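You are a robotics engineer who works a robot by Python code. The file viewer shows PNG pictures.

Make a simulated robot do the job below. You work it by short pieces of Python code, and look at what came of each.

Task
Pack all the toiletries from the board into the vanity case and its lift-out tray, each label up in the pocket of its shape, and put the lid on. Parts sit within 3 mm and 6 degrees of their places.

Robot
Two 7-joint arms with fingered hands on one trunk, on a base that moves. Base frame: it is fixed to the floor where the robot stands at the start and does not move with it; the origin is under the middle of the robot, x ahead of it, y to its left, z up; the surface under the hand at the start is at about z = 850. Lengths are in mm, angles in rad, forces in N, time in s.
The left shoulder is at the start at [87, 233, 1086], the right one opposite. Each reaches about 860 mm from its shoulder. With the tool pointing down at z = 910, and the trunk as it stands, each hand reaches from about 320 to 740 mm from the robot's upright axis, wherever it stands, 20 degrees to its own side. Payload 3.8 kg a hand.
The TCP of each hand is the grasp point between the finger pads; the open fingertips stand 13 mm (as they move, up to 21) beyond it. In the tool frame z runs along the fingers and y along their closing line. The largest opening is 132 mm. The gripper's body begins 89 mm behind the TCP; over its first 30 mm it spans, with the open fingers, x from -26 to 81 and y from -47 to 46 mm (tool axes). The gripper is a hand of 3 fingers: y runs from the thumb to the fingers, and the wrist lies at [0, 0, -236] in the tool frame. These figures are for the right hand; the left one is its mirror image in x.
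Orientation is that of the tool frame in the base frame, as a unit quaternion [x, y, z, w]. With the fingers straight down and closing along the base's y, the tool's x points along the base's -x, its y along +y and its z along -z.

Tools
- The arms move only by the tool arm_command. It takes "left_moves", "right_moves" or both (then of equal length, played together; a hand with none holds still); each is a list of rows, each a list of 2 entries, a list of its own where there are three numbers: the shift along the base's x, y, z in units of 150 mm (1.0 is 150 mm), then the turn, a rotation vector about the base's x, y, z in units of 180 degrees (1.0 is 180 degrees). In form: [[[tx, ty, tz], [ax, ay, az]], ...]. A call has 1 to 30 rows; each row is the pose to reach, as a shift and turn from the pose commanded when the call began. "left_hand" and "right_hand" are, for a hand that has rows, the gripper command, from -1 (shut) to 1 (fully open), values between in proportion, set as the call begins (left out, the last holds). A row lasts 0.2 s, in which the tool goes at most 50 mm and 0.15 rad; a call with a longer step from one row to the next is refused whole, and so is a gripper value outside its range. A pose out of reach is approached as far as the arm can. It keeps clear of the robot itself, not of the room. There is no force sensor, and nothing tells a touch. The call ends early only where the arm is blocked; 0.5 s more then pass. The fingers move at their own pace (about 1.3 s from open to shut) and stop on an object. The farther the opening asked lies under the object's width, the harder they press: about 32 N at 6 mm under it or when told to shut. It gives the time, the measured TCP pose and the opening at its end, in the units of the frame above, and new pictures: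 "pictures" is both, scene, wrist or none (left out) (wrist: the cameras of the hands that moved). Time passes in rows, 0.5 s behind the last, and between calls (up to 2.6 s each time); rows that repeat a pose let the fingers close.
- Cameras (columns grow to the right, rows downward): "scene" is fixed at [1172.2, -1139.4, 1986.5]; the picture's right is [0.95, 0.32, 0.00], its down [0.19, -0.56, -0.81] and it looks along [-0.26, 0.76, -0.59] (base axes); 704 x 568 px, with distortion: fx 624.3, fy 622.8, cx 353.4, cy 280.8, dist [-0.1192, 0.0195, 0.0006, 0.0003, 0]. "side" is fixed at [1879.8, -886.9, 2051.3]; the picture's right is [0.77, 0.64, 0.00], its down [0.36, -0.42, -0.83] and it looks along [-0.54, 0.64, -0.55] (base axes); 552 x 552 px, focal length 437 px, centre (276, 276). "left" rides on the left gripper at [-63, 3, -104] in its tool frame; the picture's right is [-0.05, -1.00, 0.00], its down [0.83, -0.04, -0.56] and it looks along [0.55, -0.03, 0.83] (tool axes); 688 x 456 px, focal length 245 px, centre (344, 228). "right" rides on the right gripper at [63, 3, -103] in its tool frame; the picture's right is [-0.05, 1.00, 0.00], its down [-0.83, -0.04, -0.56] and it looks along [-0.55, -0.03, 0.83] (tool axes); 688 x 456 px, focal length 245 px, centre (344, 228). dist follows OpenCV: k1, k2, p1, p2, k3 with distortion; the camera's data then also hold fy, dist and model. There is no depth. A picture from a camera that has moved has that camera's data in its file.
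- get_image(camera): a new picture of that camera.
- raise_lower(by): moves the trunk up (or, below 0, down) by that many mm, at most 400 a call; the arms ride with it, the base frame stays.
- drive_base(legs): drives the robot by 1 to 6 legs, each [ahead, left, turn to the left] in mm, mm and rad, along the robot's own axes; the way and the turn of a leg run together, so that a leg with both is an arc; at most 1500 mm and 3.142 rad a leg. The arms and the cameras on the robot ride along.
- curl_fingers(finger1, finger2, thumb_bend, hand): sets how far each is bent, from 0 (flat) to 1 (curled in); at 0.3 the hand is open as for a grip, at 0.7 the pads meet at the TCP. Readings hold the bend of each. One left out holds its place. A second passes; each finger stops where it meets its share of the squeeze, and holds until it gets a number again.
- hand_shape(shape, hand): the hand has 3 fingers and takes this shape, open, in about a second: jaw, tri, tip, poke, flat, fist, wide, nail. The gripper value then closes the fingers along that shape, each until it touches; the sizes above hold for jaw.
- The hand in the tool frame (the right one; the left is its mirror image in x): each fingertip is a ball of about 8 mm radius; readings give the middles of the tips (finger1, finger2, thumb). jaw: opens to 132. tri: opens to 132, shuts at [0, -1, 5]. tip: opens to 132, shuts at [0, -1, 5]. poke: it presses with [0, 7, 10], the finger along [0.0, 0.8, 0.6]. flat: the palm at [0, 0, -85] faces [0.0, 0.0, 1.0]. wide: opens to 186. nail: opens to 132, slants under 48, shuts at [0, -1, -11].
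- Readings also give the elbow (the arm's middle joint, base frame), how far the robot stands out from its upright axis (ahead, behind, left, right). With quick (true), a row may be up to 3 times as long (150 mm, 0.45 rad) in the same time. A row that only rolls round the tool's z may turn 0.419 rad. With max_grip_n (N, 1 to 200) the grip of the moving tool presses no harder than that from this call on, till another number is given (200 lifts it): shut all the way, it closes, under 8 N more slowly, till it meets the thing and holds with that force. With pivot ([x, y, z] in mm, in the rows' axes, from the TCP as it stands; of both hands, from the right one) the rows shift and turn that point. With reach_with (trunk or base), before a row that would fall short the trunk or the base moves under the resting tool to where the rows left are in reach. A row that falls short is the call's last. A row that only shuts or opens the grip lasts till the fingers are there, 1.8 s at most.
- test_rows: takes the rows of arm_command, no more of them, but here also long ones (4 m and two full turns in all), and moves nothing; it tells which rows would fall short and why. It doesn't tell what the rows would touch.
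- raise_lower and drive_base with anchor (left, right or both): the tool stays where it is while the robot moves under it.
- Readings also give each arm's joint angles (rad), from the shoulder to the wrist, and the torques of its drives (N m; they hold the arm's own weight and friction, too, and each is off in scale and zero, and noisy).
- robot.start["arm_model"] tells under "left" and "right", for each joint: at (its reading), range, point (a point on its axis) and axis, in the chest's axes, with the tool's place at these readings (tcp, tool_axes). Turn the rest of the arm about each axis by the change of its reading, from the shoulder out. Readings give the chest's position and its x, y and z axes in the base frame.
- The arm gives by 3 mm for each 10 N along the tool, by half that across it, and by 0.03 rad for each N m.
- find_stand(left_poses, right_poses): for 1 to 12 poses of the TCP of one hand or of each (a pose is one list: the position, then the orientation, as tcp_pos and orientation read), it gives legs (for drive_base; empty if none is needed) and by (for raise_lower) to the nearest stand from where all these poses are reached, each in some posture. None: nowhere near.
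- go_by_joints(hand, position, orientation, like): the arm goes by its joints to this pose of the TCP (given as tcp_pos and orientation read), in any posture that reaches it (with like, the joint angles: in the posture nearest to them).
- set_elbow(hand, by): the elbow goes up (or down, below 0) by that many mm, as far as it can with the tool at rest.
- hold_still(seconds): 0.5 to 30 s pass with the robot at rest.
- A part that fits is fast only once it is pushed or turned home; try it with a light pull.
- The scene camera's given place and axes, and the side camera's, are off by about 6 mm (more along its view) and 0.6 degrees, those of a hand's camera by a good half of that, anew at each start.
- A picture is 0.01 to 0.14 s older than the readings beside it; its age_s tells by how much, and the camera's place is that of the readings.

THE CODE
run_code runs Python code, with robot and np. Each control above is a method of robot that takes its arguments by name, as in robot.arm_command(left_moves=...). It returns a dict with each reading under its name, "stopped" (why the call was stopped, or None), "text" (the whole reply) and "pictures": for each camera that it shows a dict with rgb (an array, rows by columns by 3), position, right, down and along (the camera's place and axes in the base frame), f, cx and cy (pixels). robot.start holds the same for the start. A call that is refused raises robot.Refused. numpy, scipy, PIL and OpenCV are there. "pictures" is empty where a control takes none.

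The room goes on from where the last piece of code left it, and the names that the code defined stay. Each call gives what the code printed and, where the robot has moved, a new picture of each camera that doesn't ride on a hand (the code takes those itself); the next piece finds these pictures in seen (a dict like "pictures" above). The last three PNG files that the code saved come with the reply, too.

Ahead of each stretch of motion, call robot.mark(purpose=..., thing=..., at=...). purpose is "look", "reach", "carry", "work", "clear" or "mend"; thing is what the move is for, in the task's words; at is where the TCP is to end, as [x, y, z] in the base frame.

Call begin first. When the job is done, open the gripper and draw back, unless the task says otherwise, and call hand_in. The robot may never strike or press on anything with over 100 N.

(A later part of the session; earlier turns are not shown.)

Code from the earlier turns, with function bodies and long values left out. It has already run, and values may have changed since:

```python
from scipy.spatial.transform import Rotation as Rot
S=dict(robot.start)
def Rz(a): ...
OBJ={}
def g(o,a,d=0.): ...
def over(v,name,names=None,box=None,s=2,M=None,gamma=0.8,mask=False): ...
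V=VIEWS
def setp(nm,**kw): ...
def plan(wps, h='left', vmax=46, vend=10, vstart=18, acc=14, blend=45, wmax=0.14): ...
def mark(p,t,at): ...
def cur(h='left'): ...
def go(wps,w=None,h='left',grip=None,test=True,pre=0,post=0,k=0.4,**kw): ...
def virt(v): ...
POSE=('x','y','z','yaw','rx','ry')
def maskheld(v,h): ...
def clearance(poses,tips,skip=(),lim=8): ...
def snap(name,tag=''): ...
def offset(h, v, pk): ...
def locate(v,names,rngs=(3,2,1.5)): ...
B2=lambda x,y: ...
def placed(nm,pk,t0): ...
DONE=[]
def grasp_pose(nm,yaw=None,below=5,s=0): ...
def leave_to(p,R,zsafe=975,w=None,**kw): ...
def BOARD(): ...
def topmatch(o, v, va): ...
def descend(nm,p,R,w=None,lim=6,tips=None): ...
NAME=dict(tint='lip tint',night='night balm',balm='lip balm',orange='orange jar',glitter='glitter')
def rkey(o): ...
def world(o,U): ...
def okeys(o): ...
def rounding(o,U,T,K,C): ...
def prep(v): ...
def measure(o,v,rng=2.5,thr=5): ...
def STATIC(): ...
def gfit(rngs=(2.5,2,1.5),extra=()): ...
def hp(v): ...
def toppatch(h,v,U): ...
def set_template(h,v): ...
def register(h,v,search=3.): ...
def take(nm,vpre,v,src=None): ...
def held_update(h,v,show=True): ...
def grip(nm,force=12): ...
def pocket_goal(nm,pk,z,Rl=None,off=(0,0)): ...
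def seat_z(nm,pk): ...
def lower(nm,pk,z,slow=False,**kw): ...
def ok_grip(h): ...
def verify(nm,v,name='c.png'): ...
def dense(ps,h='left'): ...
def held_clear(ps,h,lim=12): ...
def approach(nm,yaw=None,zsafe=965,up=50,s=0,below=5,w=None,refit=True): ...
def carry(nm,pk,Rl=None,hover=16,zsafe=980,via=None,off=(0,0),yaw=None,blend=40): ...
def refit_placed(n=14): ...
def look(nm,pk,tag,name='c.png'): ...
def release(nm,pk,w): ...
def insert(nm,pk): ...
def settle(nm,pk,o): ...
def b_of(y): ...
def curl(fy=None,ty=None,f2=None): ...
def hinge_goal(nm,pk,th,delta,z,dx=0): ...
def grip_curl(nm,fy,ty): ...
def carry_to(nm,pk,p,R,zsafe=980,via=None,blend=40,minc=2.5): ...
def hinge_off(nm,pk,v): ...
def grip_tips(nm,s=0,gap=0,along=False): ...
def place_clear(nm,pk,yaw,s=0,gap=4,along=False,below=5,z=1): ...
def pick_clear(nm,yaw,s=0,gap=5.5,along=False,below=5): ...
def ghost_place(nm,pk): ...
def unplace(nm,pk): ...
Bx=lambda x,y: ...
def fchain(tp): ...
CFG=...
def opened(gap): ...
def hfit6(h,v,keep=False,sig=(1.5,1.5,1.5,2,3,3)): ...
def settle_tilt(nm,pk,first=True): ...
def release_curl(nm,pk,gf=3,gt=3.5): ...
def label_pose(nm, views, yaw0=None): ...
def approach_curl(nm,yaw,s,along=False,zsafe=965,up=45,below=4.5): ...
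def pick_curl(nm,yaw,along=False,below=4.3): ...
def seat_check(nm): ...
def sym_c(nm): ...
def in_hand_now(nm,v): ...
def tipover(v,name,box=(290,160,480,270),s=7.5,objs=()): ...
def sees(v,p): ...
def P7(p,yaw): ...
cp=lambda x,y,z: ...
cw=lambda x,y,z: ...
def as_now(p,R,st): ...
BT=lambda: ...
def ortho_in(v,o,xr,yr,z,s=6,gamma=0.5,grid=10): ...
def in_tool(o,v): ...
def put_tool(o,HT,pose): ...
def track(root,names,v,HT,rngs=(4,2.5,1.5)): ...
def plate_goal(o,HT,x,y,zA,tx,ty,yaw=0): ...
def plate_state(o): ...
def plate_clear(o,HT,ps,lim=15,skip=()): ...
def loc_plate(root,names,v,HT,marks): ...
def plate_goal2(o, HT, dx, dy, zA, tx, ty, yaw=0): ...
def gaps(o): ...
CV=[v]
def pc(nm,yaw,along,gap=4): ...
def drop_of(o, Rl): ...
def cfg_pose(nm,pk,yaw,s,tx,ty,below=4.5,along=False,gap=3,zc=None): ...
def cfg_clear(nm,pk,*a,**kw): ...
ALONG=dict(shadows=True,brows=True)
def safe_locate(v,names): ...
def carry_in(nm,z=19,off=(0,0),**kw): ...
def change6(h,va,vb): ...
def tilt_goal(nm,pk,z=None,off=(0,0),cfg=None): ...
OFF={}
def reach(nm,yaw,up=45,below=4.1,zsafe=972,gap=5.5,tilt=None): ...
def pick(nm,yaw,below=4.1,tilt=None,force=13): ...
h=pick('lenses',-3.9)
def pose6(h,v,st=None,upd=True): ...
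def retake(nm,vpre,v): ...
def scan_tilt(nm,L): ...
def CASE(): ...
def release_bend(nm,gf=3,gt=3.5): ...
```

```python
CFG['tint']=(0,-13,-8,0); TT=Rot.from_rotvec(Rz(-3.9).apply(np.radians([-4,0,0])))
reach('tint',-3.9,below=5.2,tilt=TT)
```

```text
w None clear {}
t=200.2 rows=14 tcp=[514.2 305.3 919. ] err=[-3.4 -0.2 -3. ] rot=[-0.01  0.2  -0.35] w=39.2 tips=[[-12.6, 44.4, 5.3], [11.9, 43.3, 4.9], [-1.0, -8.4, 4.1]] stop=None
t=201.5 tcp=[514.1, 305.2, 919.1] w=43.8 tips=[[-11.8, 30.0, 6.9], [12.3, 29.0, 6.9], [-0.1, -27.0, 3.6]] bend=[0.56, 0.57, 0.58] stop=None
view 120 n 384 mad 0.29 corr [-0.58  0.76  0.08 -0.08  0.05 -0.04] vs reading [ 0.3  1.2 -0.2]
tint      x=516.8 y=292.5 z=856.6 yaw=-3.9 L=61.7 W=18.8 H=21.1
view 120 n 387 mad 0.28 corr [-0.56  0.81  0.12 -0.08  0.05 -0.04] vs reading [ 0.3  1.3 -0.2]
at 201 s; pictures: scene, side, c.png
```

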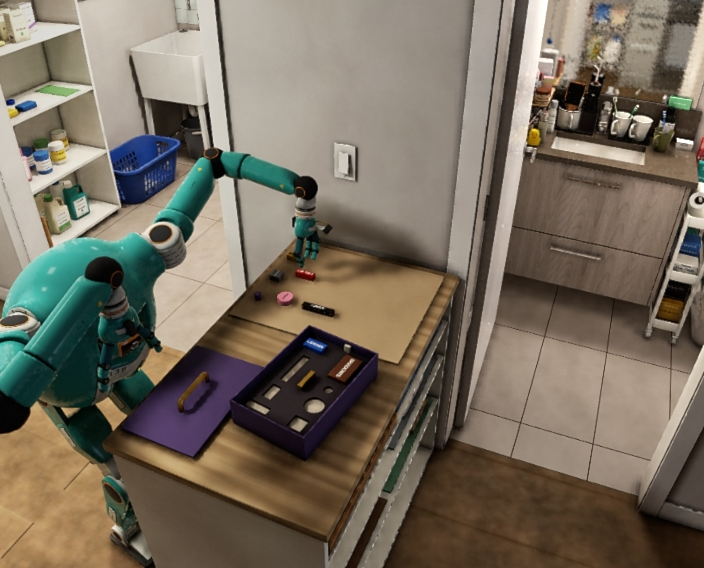

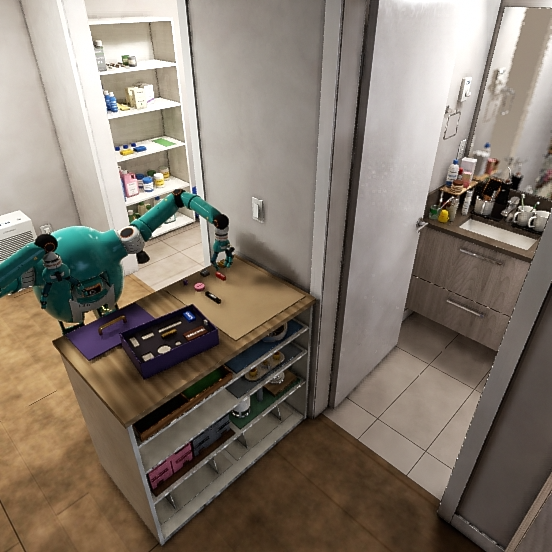

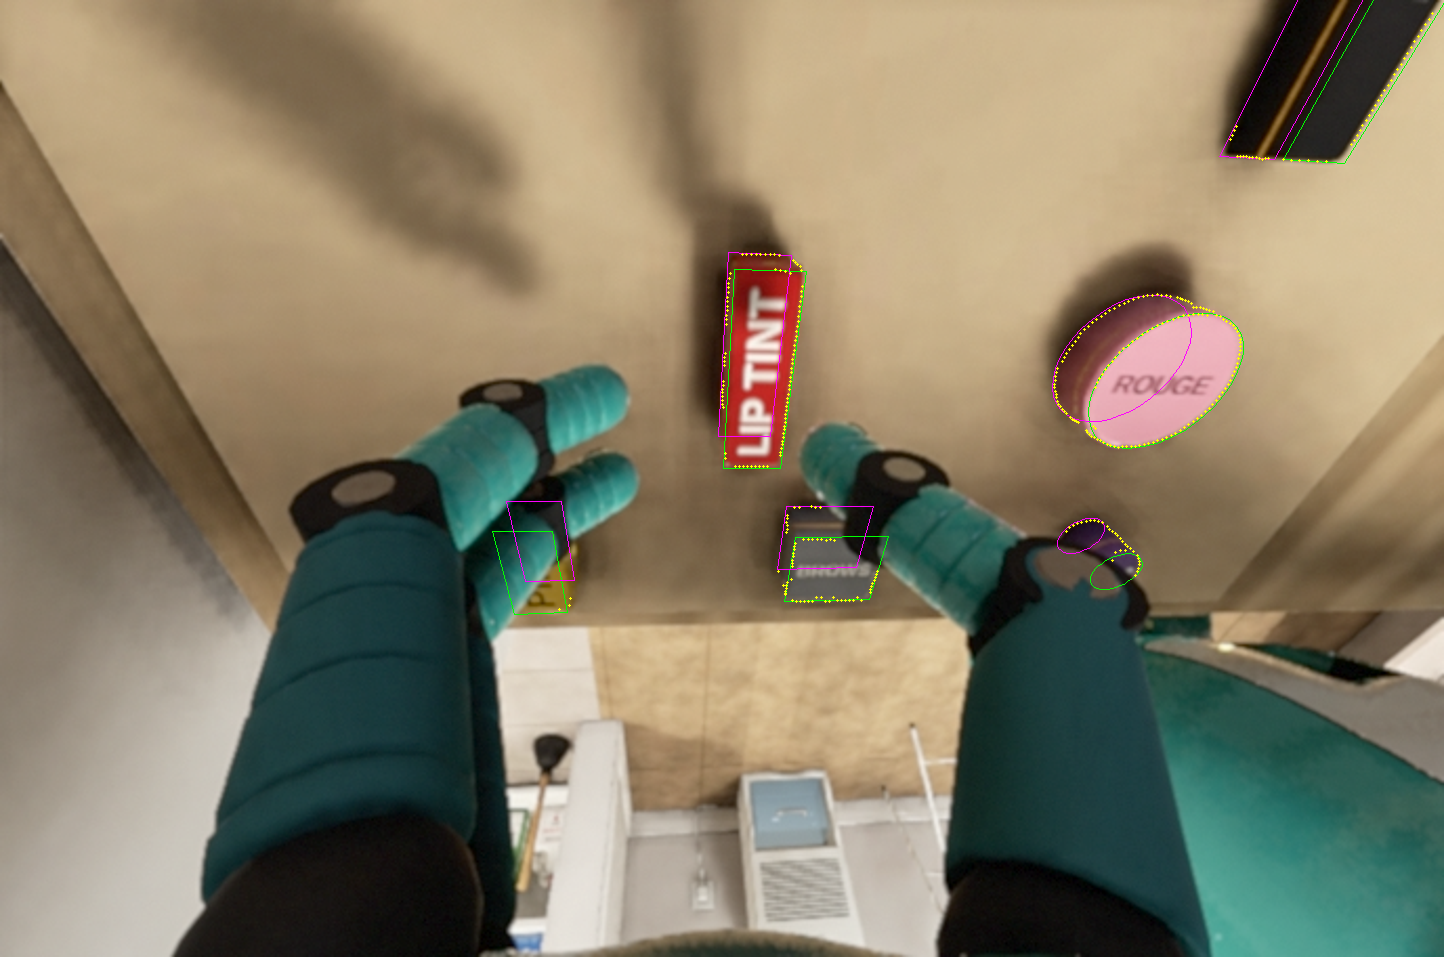

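```python
def sink(nm,yaw,below=4.1,tilt=None,up=19):
    tips,c=grip_tips(nm,CFG[nm][1],0,ALONG.get(nm,False)); p,R=grasp_pose(nm,yaw,below,-c)
    if tilt is not None: q=p+R.apply([0,c,4.6]); R=tilt*R; p=q-R.apply([0,c,4.6])
    mark('reach',NAME.get(nm,nm),p); go([(p+[0,0,up],R)],vmax=14,vend=9,vstart=10)
    v=snap('left','sink '+nm); locate(v,BOARD())
sink('tint',-3.9,5.2,TT)
tp_=S['left_fingertips']; assert tp_[2][1]<-33 and tp_[0][1]<16
h=pick('tint',-3.9,below=5.2,tilt=TT); vpre=V[-2]; x=retake('tint',vpre,V[-1])
over(virt(V[-1]),'b.png',names=[h['name']],box=(270,110,470,300),s=4.5,gamma=0.6)
```

```text
t=202.6 rows=3 tcp=[521.1 306.6 895.8] err=[3.4 0.8 0.6] rot=[ 0.1  -0.13  0.24] w=37.4 tips=[[-12.0, 14.0, 5.8], [11.5, 12.2, 5.9], [0.6, -37.7, 4.1]] stop=None
view 121 n 465 mad 0.33 corr [-0.44  0.63  0.93 -0.04  0.02 -0.09] vs reading [-0.5 -0.  -1.6]
c -15.3 clear {'tint': 4.9}
t=203.4 rows=2 tcp=[516.7 307.5 875.7] err=[-1.1 -0.5 -0.3] rot=[-0.    0.33  0.1 ] w=33.5 tips=[[-11.5, 10.6, 4.8], [12.3, 10.2, 4.9], [0.6, -37.7, 4.1]] stop=None
view 122 n 538 mad 0.27 corr [-0.87  0.71 -0.33 -0.1   0.05 -0.01] vs reading [ 0.1 -0.4 -0.1]
match 0.98 in hand [  1.1 -13.2 -20. ] tips under top 5.7
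t=204.6 tcp=[516.6, 307.7, 875.9] w=18.4 tips=[[-12.1, 2.5, 0.6], [12.5, 2.4, 1.9], [0.3, -30.1, 4.5]] bend=[0.73, 0.73, 0.58] stop=None
moved by closing [-0.13 -0.89  0.24] ncc 0.969 in hand [  0.95 -14.08 -19.99   0.17   4.1   -0.26]
pose6 [  0.47 -11.78 -20.02   0.    10.48   0.47] change [-0.34 -0.92 -0.33  0.07  6.38  0.73] ncc 0.9929
at 205 s; pictures: scene, side, a.png, b.png
```

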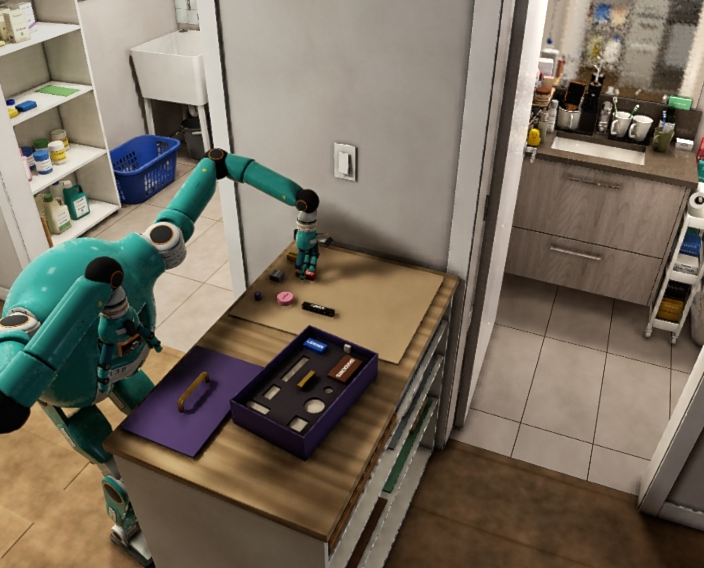

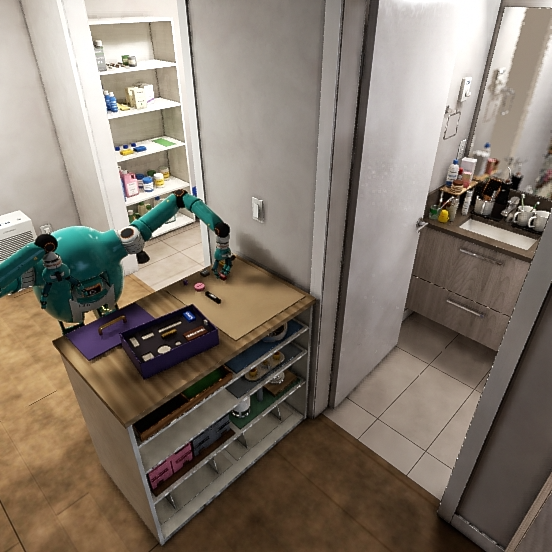

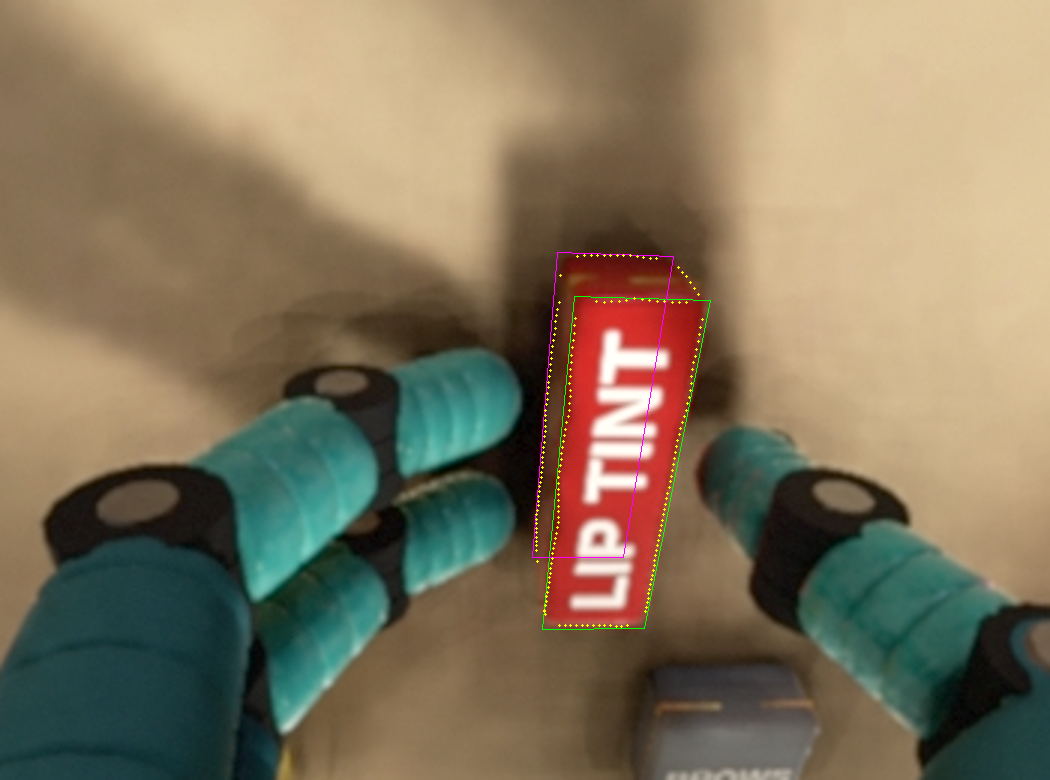

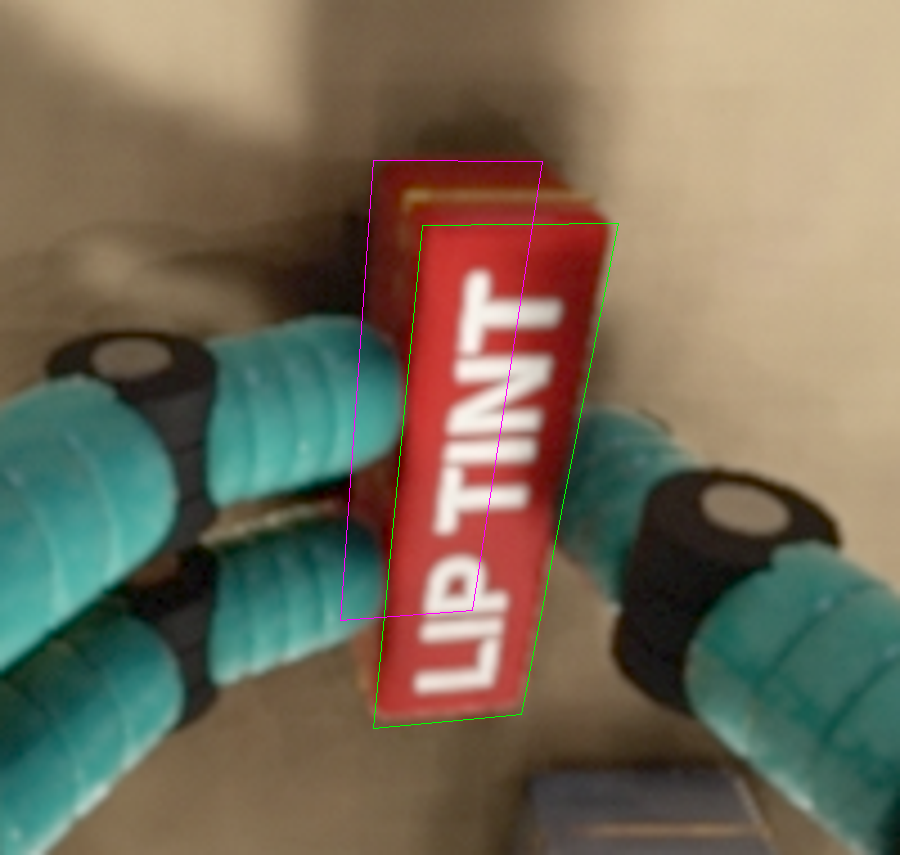

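```python
x2,im=hfit6(h,V[-1],sig=(1,1,1,1,4,4)); print(x2.round(2))
set_template(h,V[-1]); maskheld(V[-1],h)
scan_tilt('tint',[(a,0) for a in(0,-2,-4,-6)])
CFG['tint']=(0,-13,-3,0); OFF['tint']=(0,0.2)
o=carry_in('tint',21,(0,1.5),zsafe=970); pose6(h,V[-1],st=np.zeros(6),upd=False); x2,im=hfit6(h,V[-1],sig=(1,1,1,1,4,4)); print(x2.round(2))
over(virt(V[-1]),'b.png',names=[h['name']],box=(270,110,470,300),s=4.5,gamma=0.6)
```

```text
[  0.91 -11.96 -19.79  -0.17   9.61   1.06]
(0, 0) edges 2.0 2.0 {'w3': 1.7, 'tray': 2.0}
(-2, 0) edges 2.3 2.9 {'w3': 3.4, 'tray': 2.0}
(-4, 0) edges 2.6 3.9 {'w3': 5.0, 'tray': 2.0}
(-6, 0) edges 2.9 4.8 {'w3': 6.6, 'tray': 2.0}
seat z 2.9 drop 0.5 {'w3': 4.3, 'tray': 2.0}
clear {} held {}
t=208.8 rows=19 tcp=[ 641.4 -261.2  933.4] err=[ 1.1 -0.1 -0.7] rot=[-0.16 -0.52  0.07] w=18.4 tips=[[-12.4, 2.3, 2.3], [12.5, 2.4, 1.9], [-0.8, -28.5, 4.9]] stop=None
slip [0.44 0.95 0.03] ncc 0.993 edge mad 0.86 118
view 124 n 311 mad 0.23 corr [ 0.76  0.64 -0.49 -0.01 -0.13  0.04] vs reading [ 1.2  0.2 -0.2]
view 124 n 314 mad 0.22 corr [ 0.77  0.63 -0.46 -0.01 -0.14  0.04] vs reading [ 1.2  0.2 -0.2]
offset [ 2.75  3.25 19.96] [-3.03 -0.55 -0.06]
pose6 [  1.23 -11.31 -19.79   0.1    9.04   0.12] change [ 0.2   0.05  0.32  0.07 -1.44 -0.35] ncc 0.994
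[  1.45 -11.66 -19.71   0.1    8.28   3.04]
at 209 s; pictures: scene, side, c.png, b.png
```

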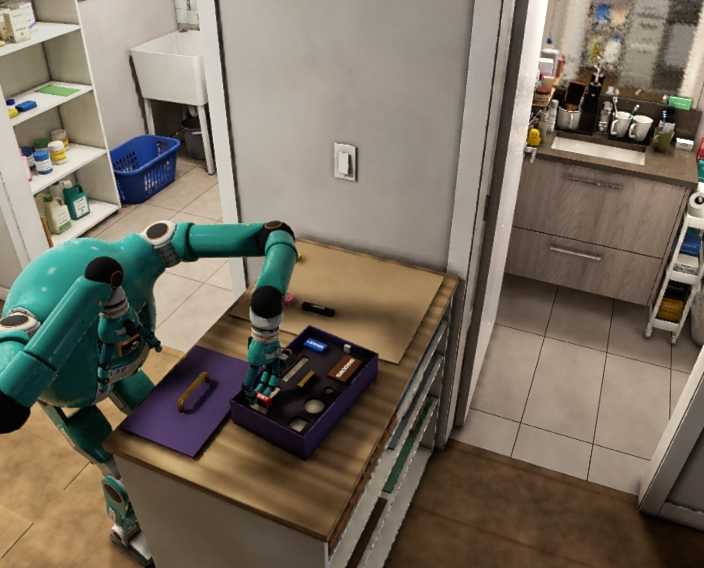

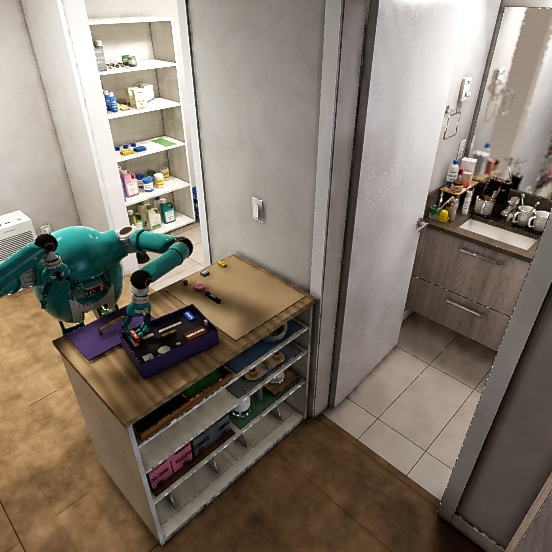

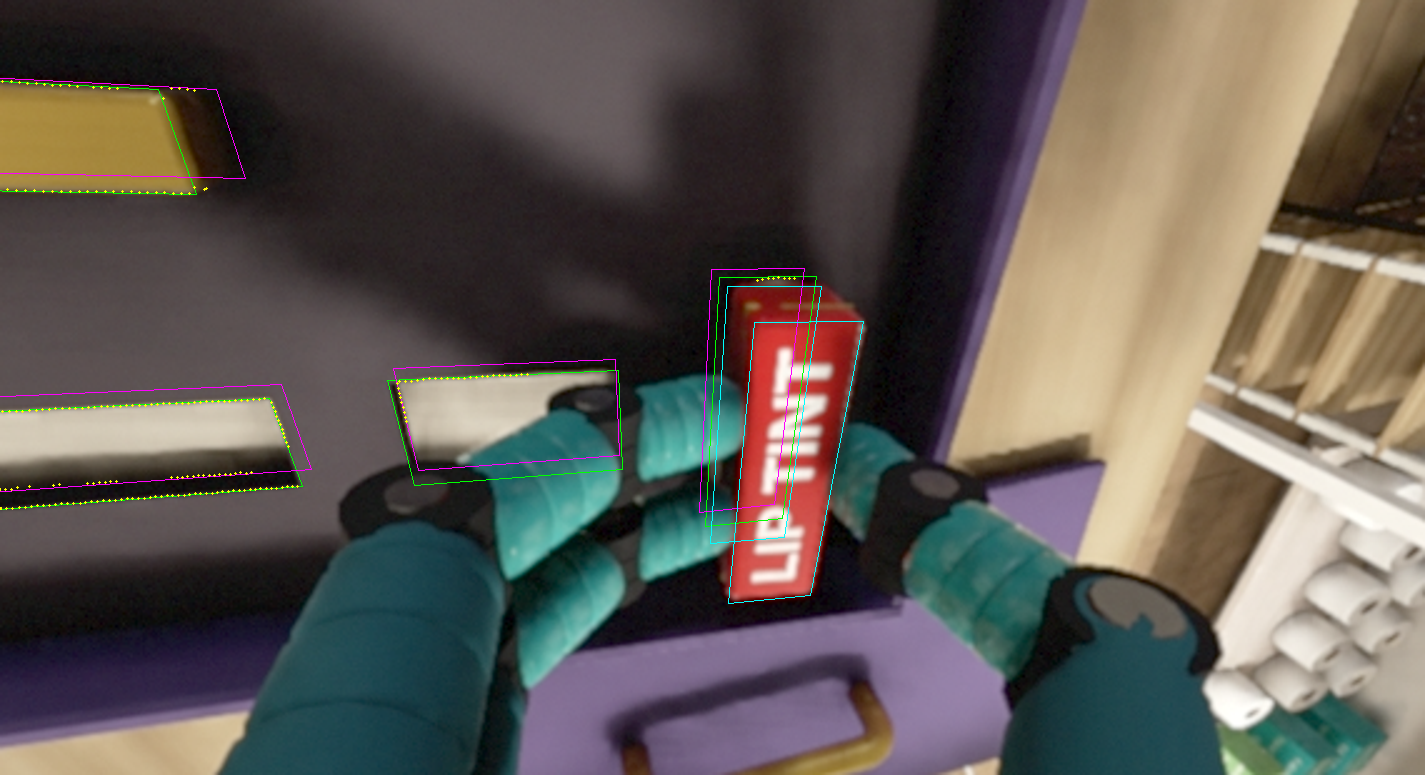

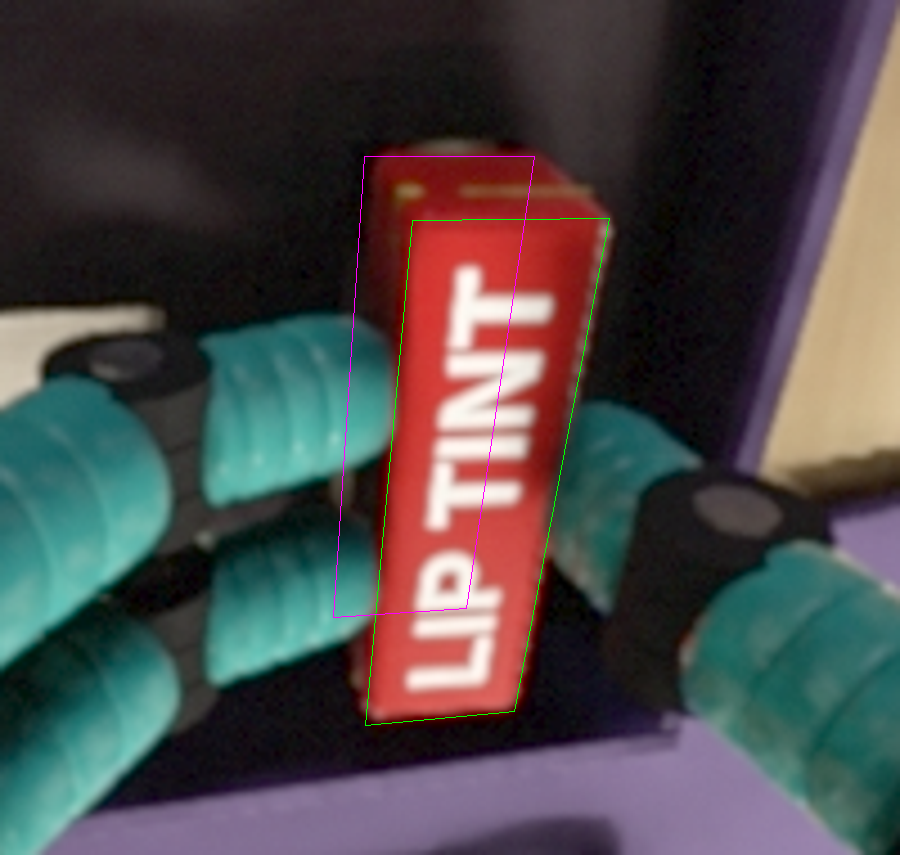

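```python
setp('h_tint',x=1.3,y=-11.45,z=-19.8,yaw=0.1,rx=8.7,ry=0.5); set_template(h,V[-1]); CFG['tint']=(0,-13,-4,0)
o,zs=settle_tilt('tint','t_tint')
```

```text
clear {}
t=209.7 rows=2 tcp=[ 638.8 -264.1  924.6] err=[-0.2 -1.   1. ] rot=[-0.06  0.03 -0.01] w=18.4 tips=[[-12.4, 2.3, 2.3], [12.5, 2.4, 1.9], [-0.8, -28.5, 4.9]] stop=None
slip [ 0.   -0.01 -0.  ] ncc 1.0 edge mad 0.62 112
view 125 n 291 mad 0.29 corr [ 0.48  0.7   0.22  0.06 -0.11  0.05] vs reading [ 0.1  1.5 -0.9]
offset [-0.29  0.57 10.56] [-4.02 -0.01 -0.02]
seat z 3.0 clear {'w3': 4.2, 'tray': 2.0}
t=210.3 rows=2 tcp=[ 638.4 -265.5  916.9] err=[-0.6 -2.4  0.8] rot=[-0.06  0.02 -0.13] w=18.4 tips=[[-12.4, 2.3, 2.3], [12.5, 2.4, 1.9], [-0.8, -28.5, 4.9]] stop=None
slip [ 0.    0.   -0.01] ncc 1.0 edge mad 0.48 106
view 126 n 246 mad 0.31 corr [ 1.42  0.2  -0.49  0.02 -0.08  0.03] vs reading [-0.2  2.  -0.3]
offset [-0.76 -0.54  3.47] [-4.07  0.12 -0.1 ]
low edge over floor 2.8 high edge 4.1
at 210 s; pictures: scene, side, a.png, b.png
```

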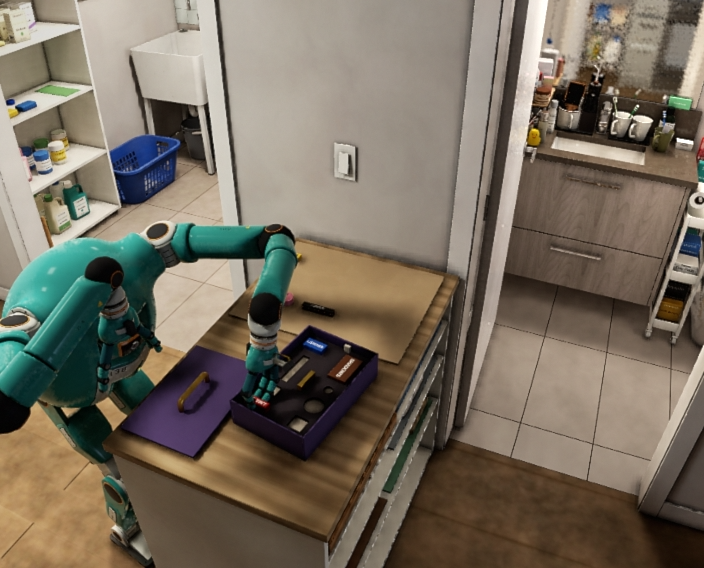

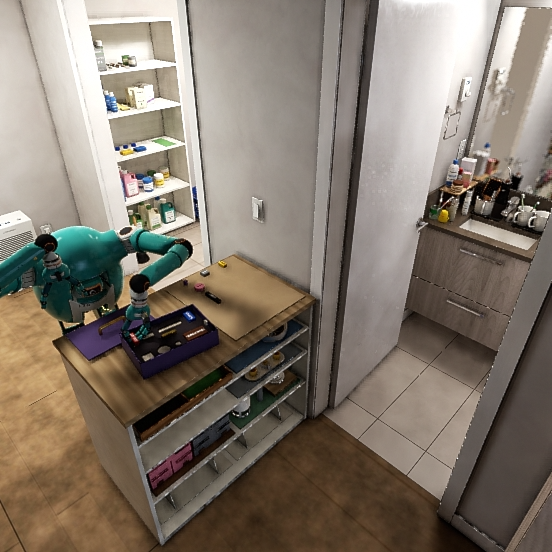

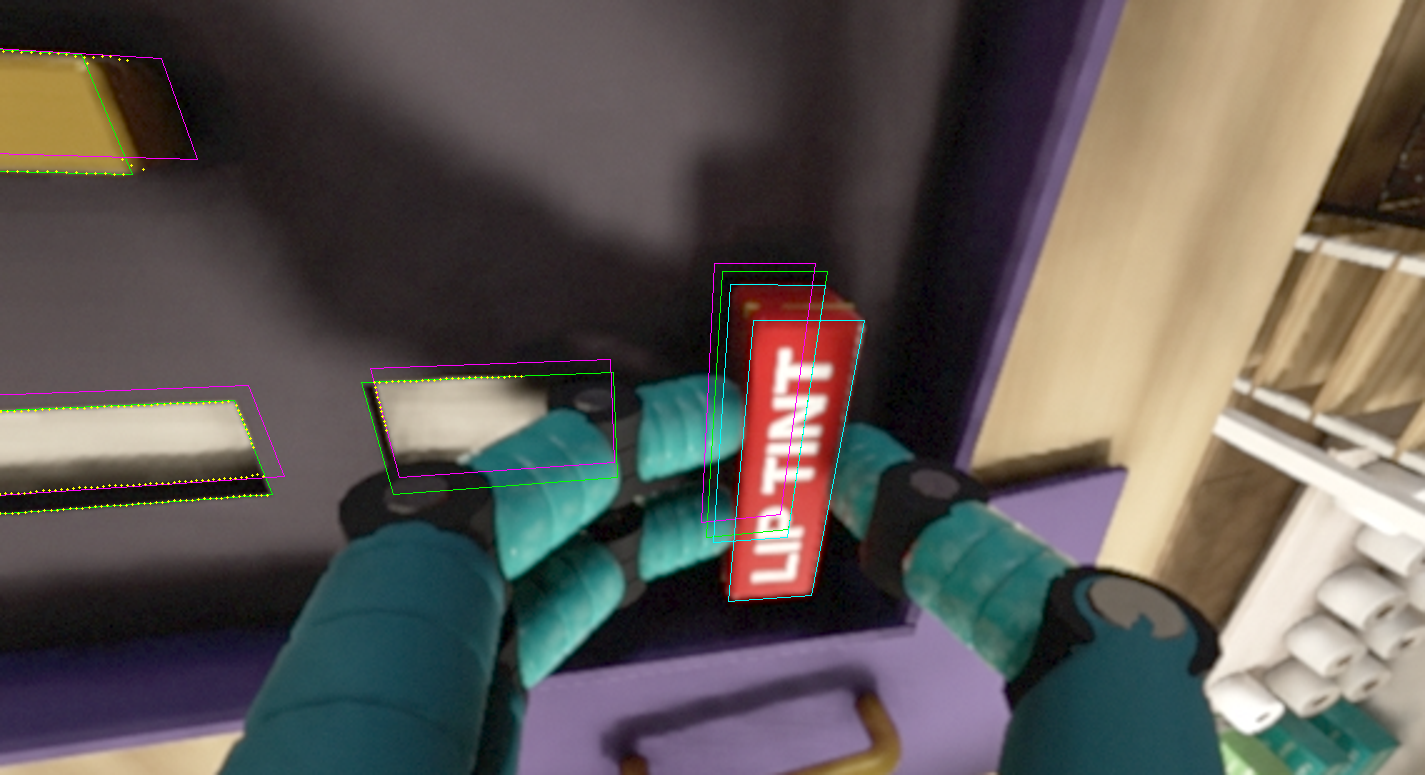

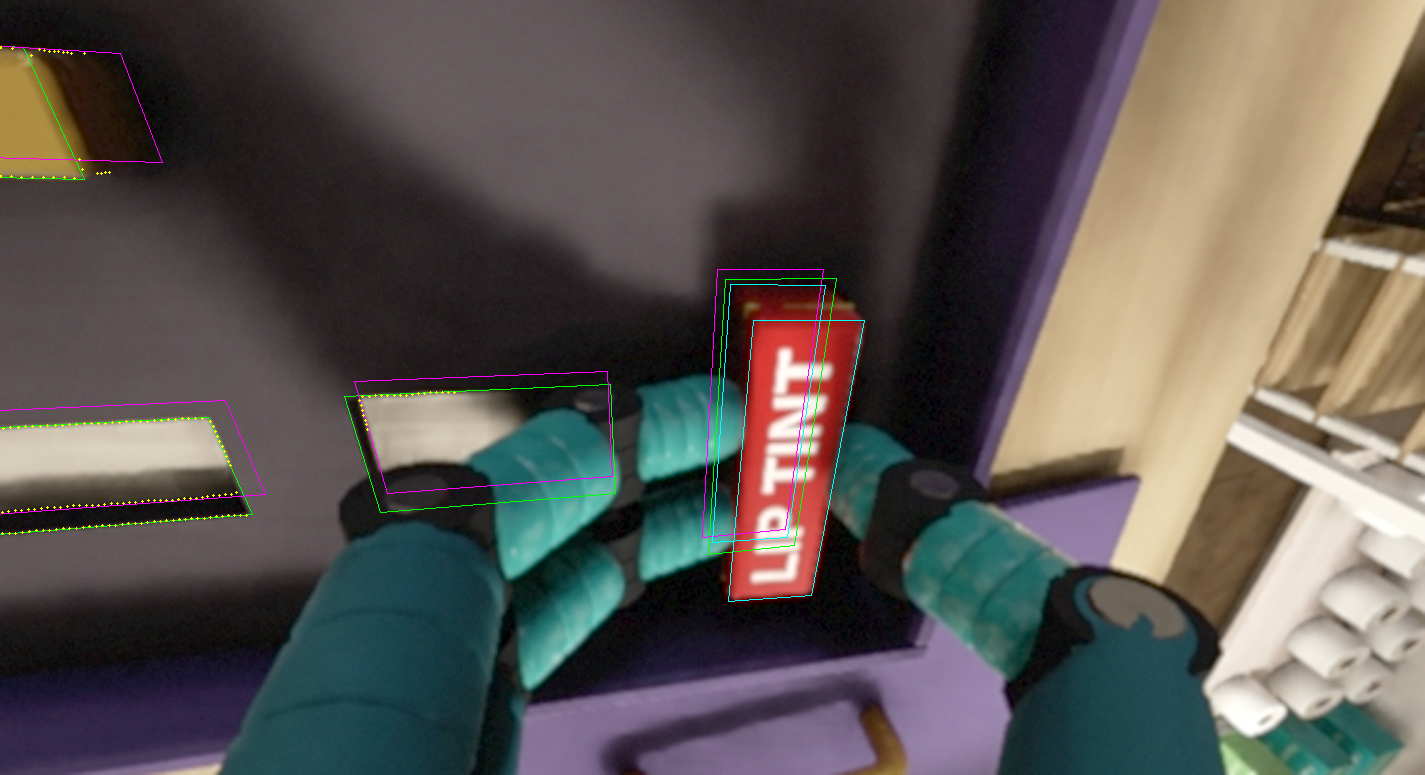

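```python
release_bend('tint',1.5,3.5)
```

```text
211.6 [638.4, -265.6, 917.0] [[-11.7, 3.1, 3.5], [12.2, 3.4, 3.6], [0.6, -37.1, 4.4]] [0.73, 0.72, 0.54] None
view 127 n 242 mad 0.24 corr [ 1.42  0.14 -0.56  0.01 -0.1   0.  ] vs reading [-0.1  2.2 -0.5]
seated? tint top off [ 0.2 -0.8  0.5] yaw/tilt [0.2 1.5 0.1] edges 118
tint seated fit [-0.  -1.   0.2] ncc 0.99 | free [-0.7 -0.9 -0.8  0.1  1.2  0.4] ncc 0.993
at 212 s; pictures: scene, side, c.png
```

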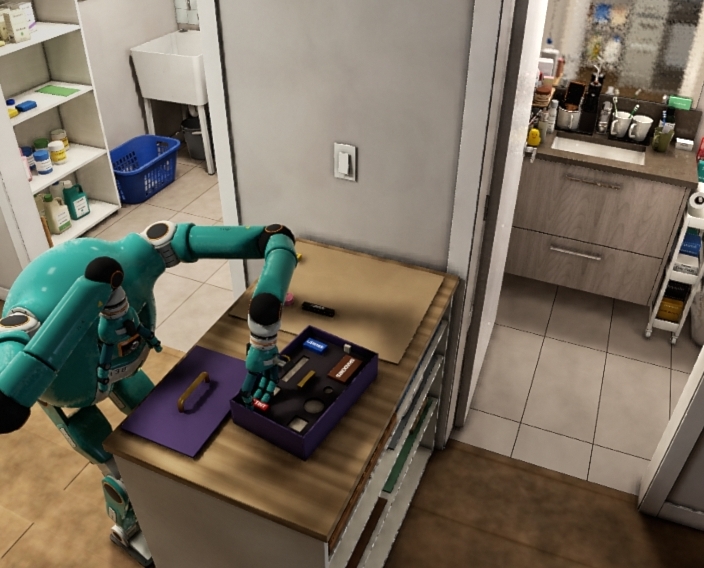

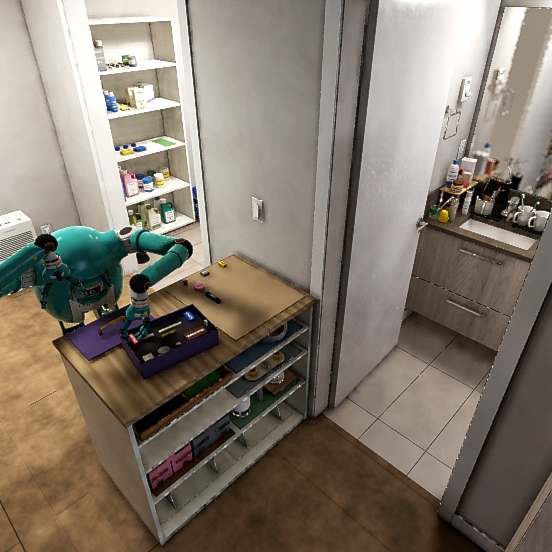

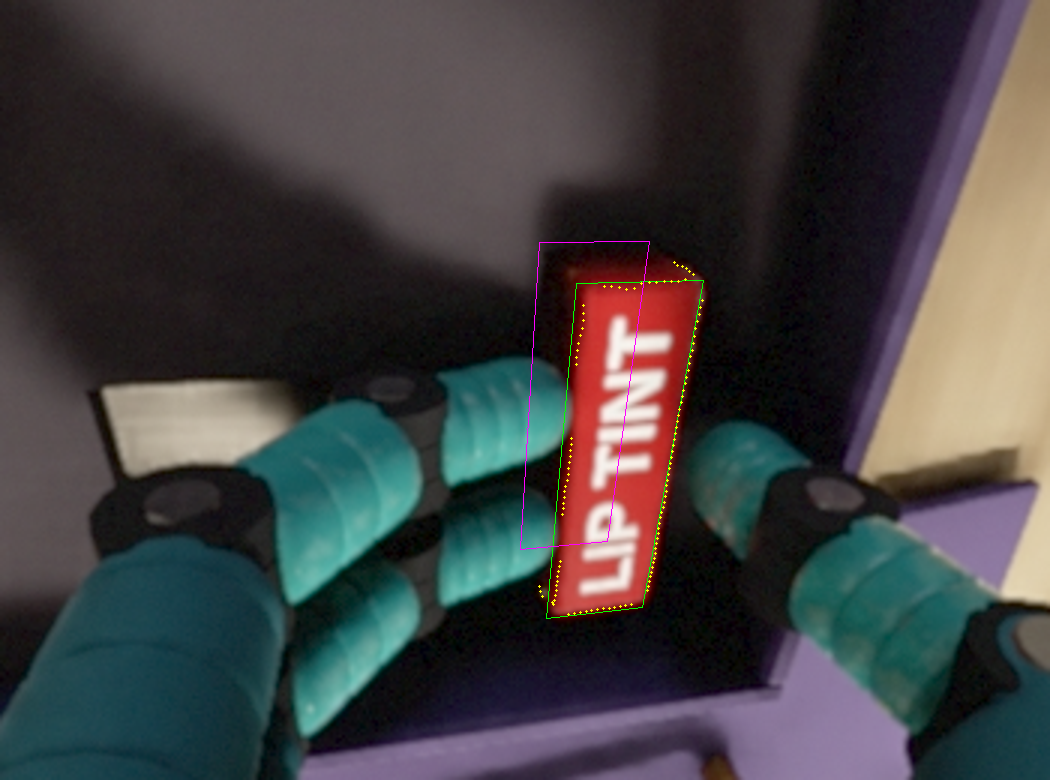

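```python
def lift(away=(0,0),dz=32):
    p0,R0=cur(); top=[(p0+[away[0],away[1],10],R0,4),(p0+[away[0]*1.5,away[1]*1.5,dz],R0)]
    print('lift',clearance(dense(plan(top))[2:],S['left_fingertips'],lim=4,skip=['tray']))
    mark('clear',NAME.get(DONE[-1],DONE[-1]),top[-1][0]); go(top,vstart=10,vend=25)
    v=snap('left','out'); CV.append(v); locate(v,CASE()); verify(DONE[-1],v,None)
lift((0.4,2),36)
reach('rouge',-3.9)
```

```text
lift {}
t=212.8 rows=3 tcp=[ 637.1 -261.9  954. ] err=[-1.8 -1.5  1.5] rot=[-0.  -0.1  0.1] w=27.5 tips=[[-11.3, 5.1, 3.3], [12.0, 3.8, 3.4], [-0.5, -35.4, 5.0]] stop=None
view 128 n 457 mad 0.18 corr [ 0.63 -0.67 -0.6  -0.07 -0.18  0.15] vs reading [1.3 1.2 0.4]
seated? tint top off [-0.1  0.3  0.4] yaw/tilt [ 0.4 -0.6 -0.1] edges 69
w 54.94404175175994 clear {}
t=216.1 rows=14 tcp=[504.2 159.4 919.4] err=[-3.2 -1.9 -2.2] rot=[0.01 0.23 0.  ] w=54.0 tips=[[-12.5, 34.9, 6.3], [11.7, 34.5, 5.6], [-0.3, -36.8, 4.7]] stop=None
view 129 n 315 mad 0.36 corr [-0.28  0.46 -0.69 -0.1   0.04 -0.08] vs reading [0.5 1.1 1. ]
rouge     x=507.4 y=162.4 z=856.6 L=46.4 H=19.4 W=46.4
view 129 n 311 mad 0.32 corr [-0.28  0.47 -0.69 -0.1   0.04 -0.08] vs reading [0.5 1.1 1.1]
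at 216 s; pictures: scene, side, c.png
```

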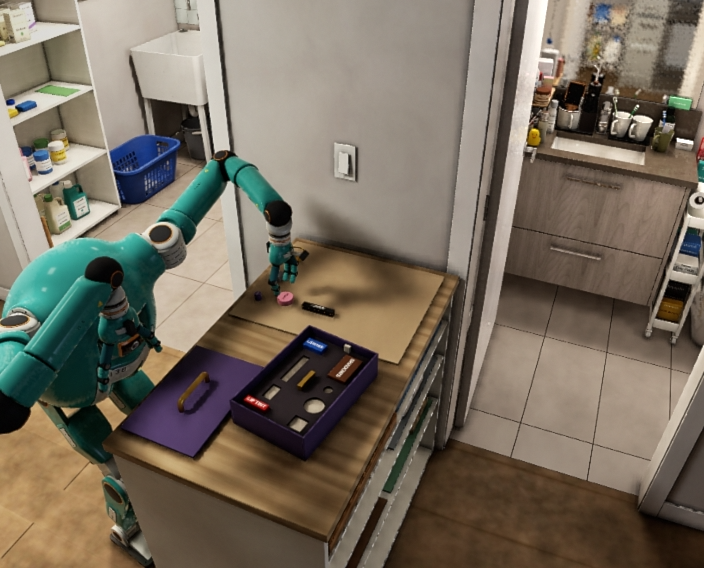

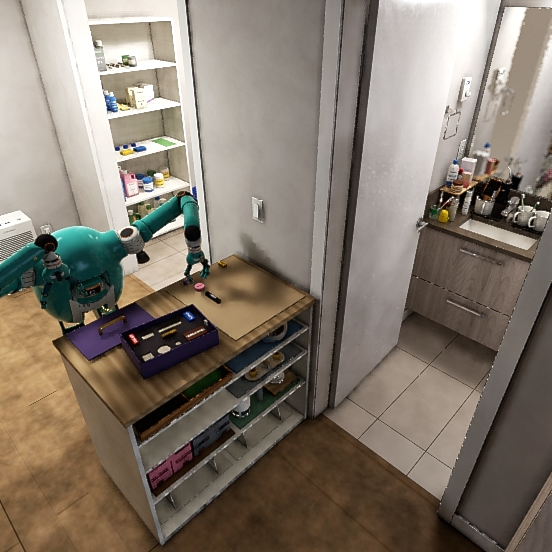

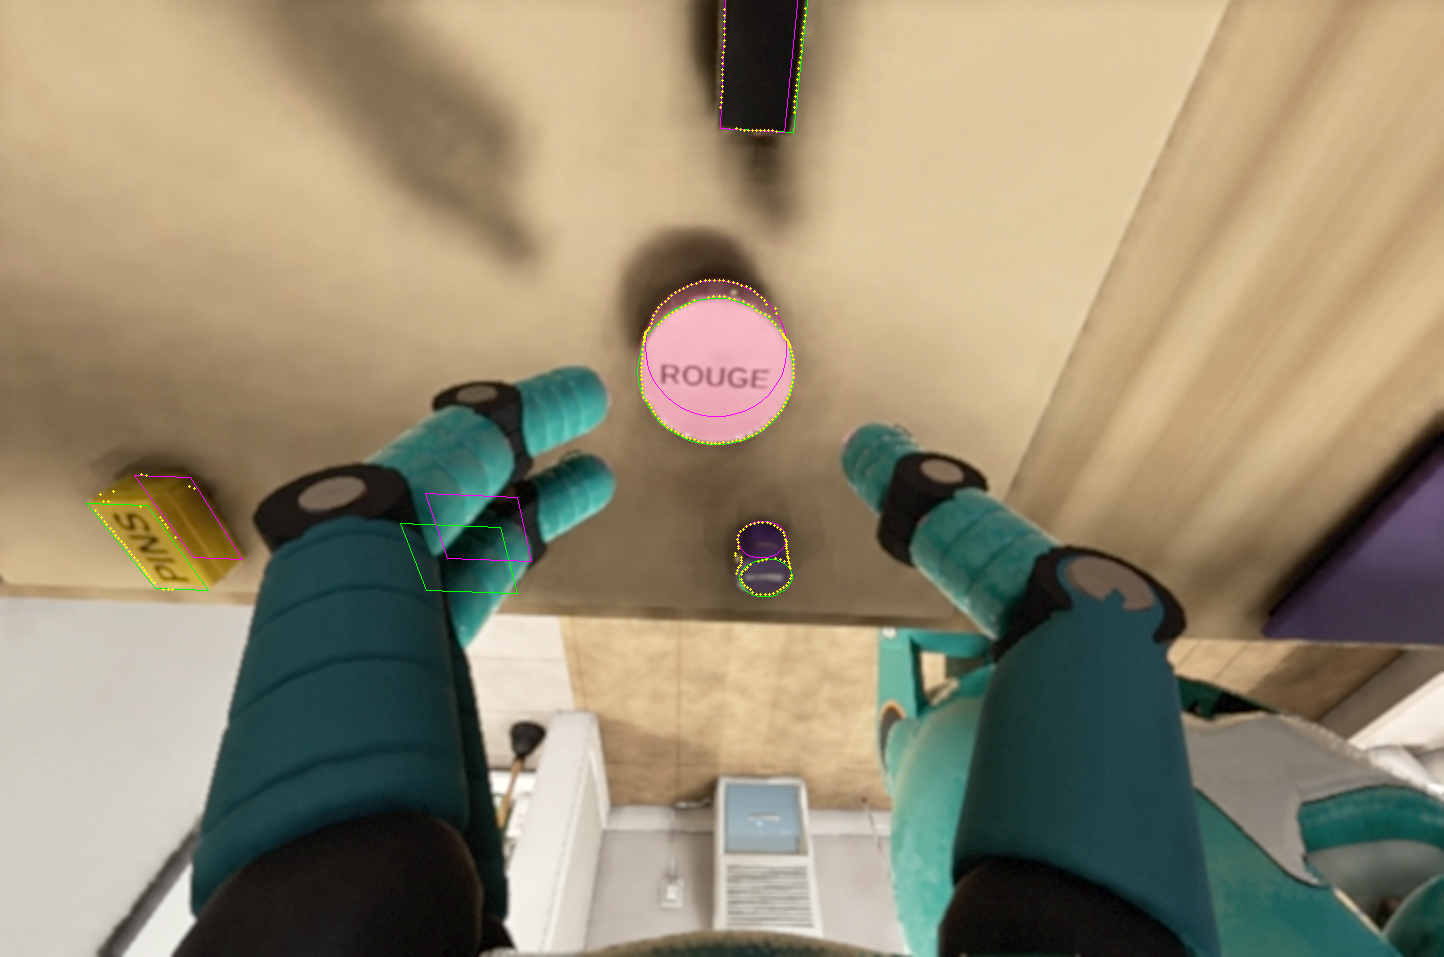

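```python
h=pick('rouge',-3.9,below=3.8); assert S['left_grip_width']>38
CFG['rouge']=(8,0,0,0)
o=carry_in('rouge',18,zsafe=970); x2,im=hfit6(h,V[-1],sig=(1,1,1,1,3,3)); print(x2.round(2),np.round([g(h,a) for a in POSE],2))
```

```text
c 1.2 clear {'rouge': 4.1}
t=217.3 rows=4 tcp=[507.7 161.2 876.6] err=[ 0.4  0.  -0.2] rot=[ 0.23 -0.01  0.  ] w=54.0 tips=[[-12.5, 34.9, 6.3], [11.7, 34.5, 5.6], [-0.3, -36.8, 4.7]] stop=None
view 130 n 346 mad 0.4 corr [ 0.13 -0.22  1.   -0.27  0.07 -0.  ] vs reading [0.2 0.6 0.5]
match 1.0 in hand [ -0.6   0.6 -20.5] tips under top 3.5
t=218.4 tcp=[507.7, 161.3, 876.5] w=39.9 tips=[[-12.0, 27.6, 6.2], [12.5, 28.6, 4.9], [0.1, -29.0, 4.0]] bend=[0.58, 0.58, 0.58] stop=None
moved by closing [-0.77 -0.64 -0.57] ncc 0.978 in hand [ -1.31  -0.21 -20.49  -0.57   0.02   0.01]
seat z 2.8 drop 0.0 {'tray': 2.0}
clear {} held {'tray': 10.9}
t=222.1 rows=16 tcp=[ 761.3 -229.4  933.1] err=[-0.3  1.4 -1.8] rot=[ 0.48 -0.12  0.26] w=39.6 tips=[[-12.0, 27.6, 6.2], [12.5, 28.6, 4.9], [0.1, -29.0, 4.0]] stop=None
slip [ 0.06  0.55 -0.48] ncc 0.991 edge mad 0.69 147
view 132 n 536 mad 0.19 corr [ 0.56  0.18 -0.69  0.14 -0.06 -0.05] vs reading [ 0.9 -0.6  1. ]
view 132 n 524 mad 0.13 corr [ 0.46  0.24 -0.64  0.14 -0.13 -0.  ] vs reading [ 0.8 -0.5  1. ]
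offset [ 0.33  1.77 17.3 ] [ 0.58 -0.05  7.14]
[ -0.92   0.11 -19.55  -1.05  -0.1    0.01] [ -1.25   0.34 -20.49  -1.05   0.02   0.01]
at 222 s; pictures: scene, side, a.png, b.png, c.png
```

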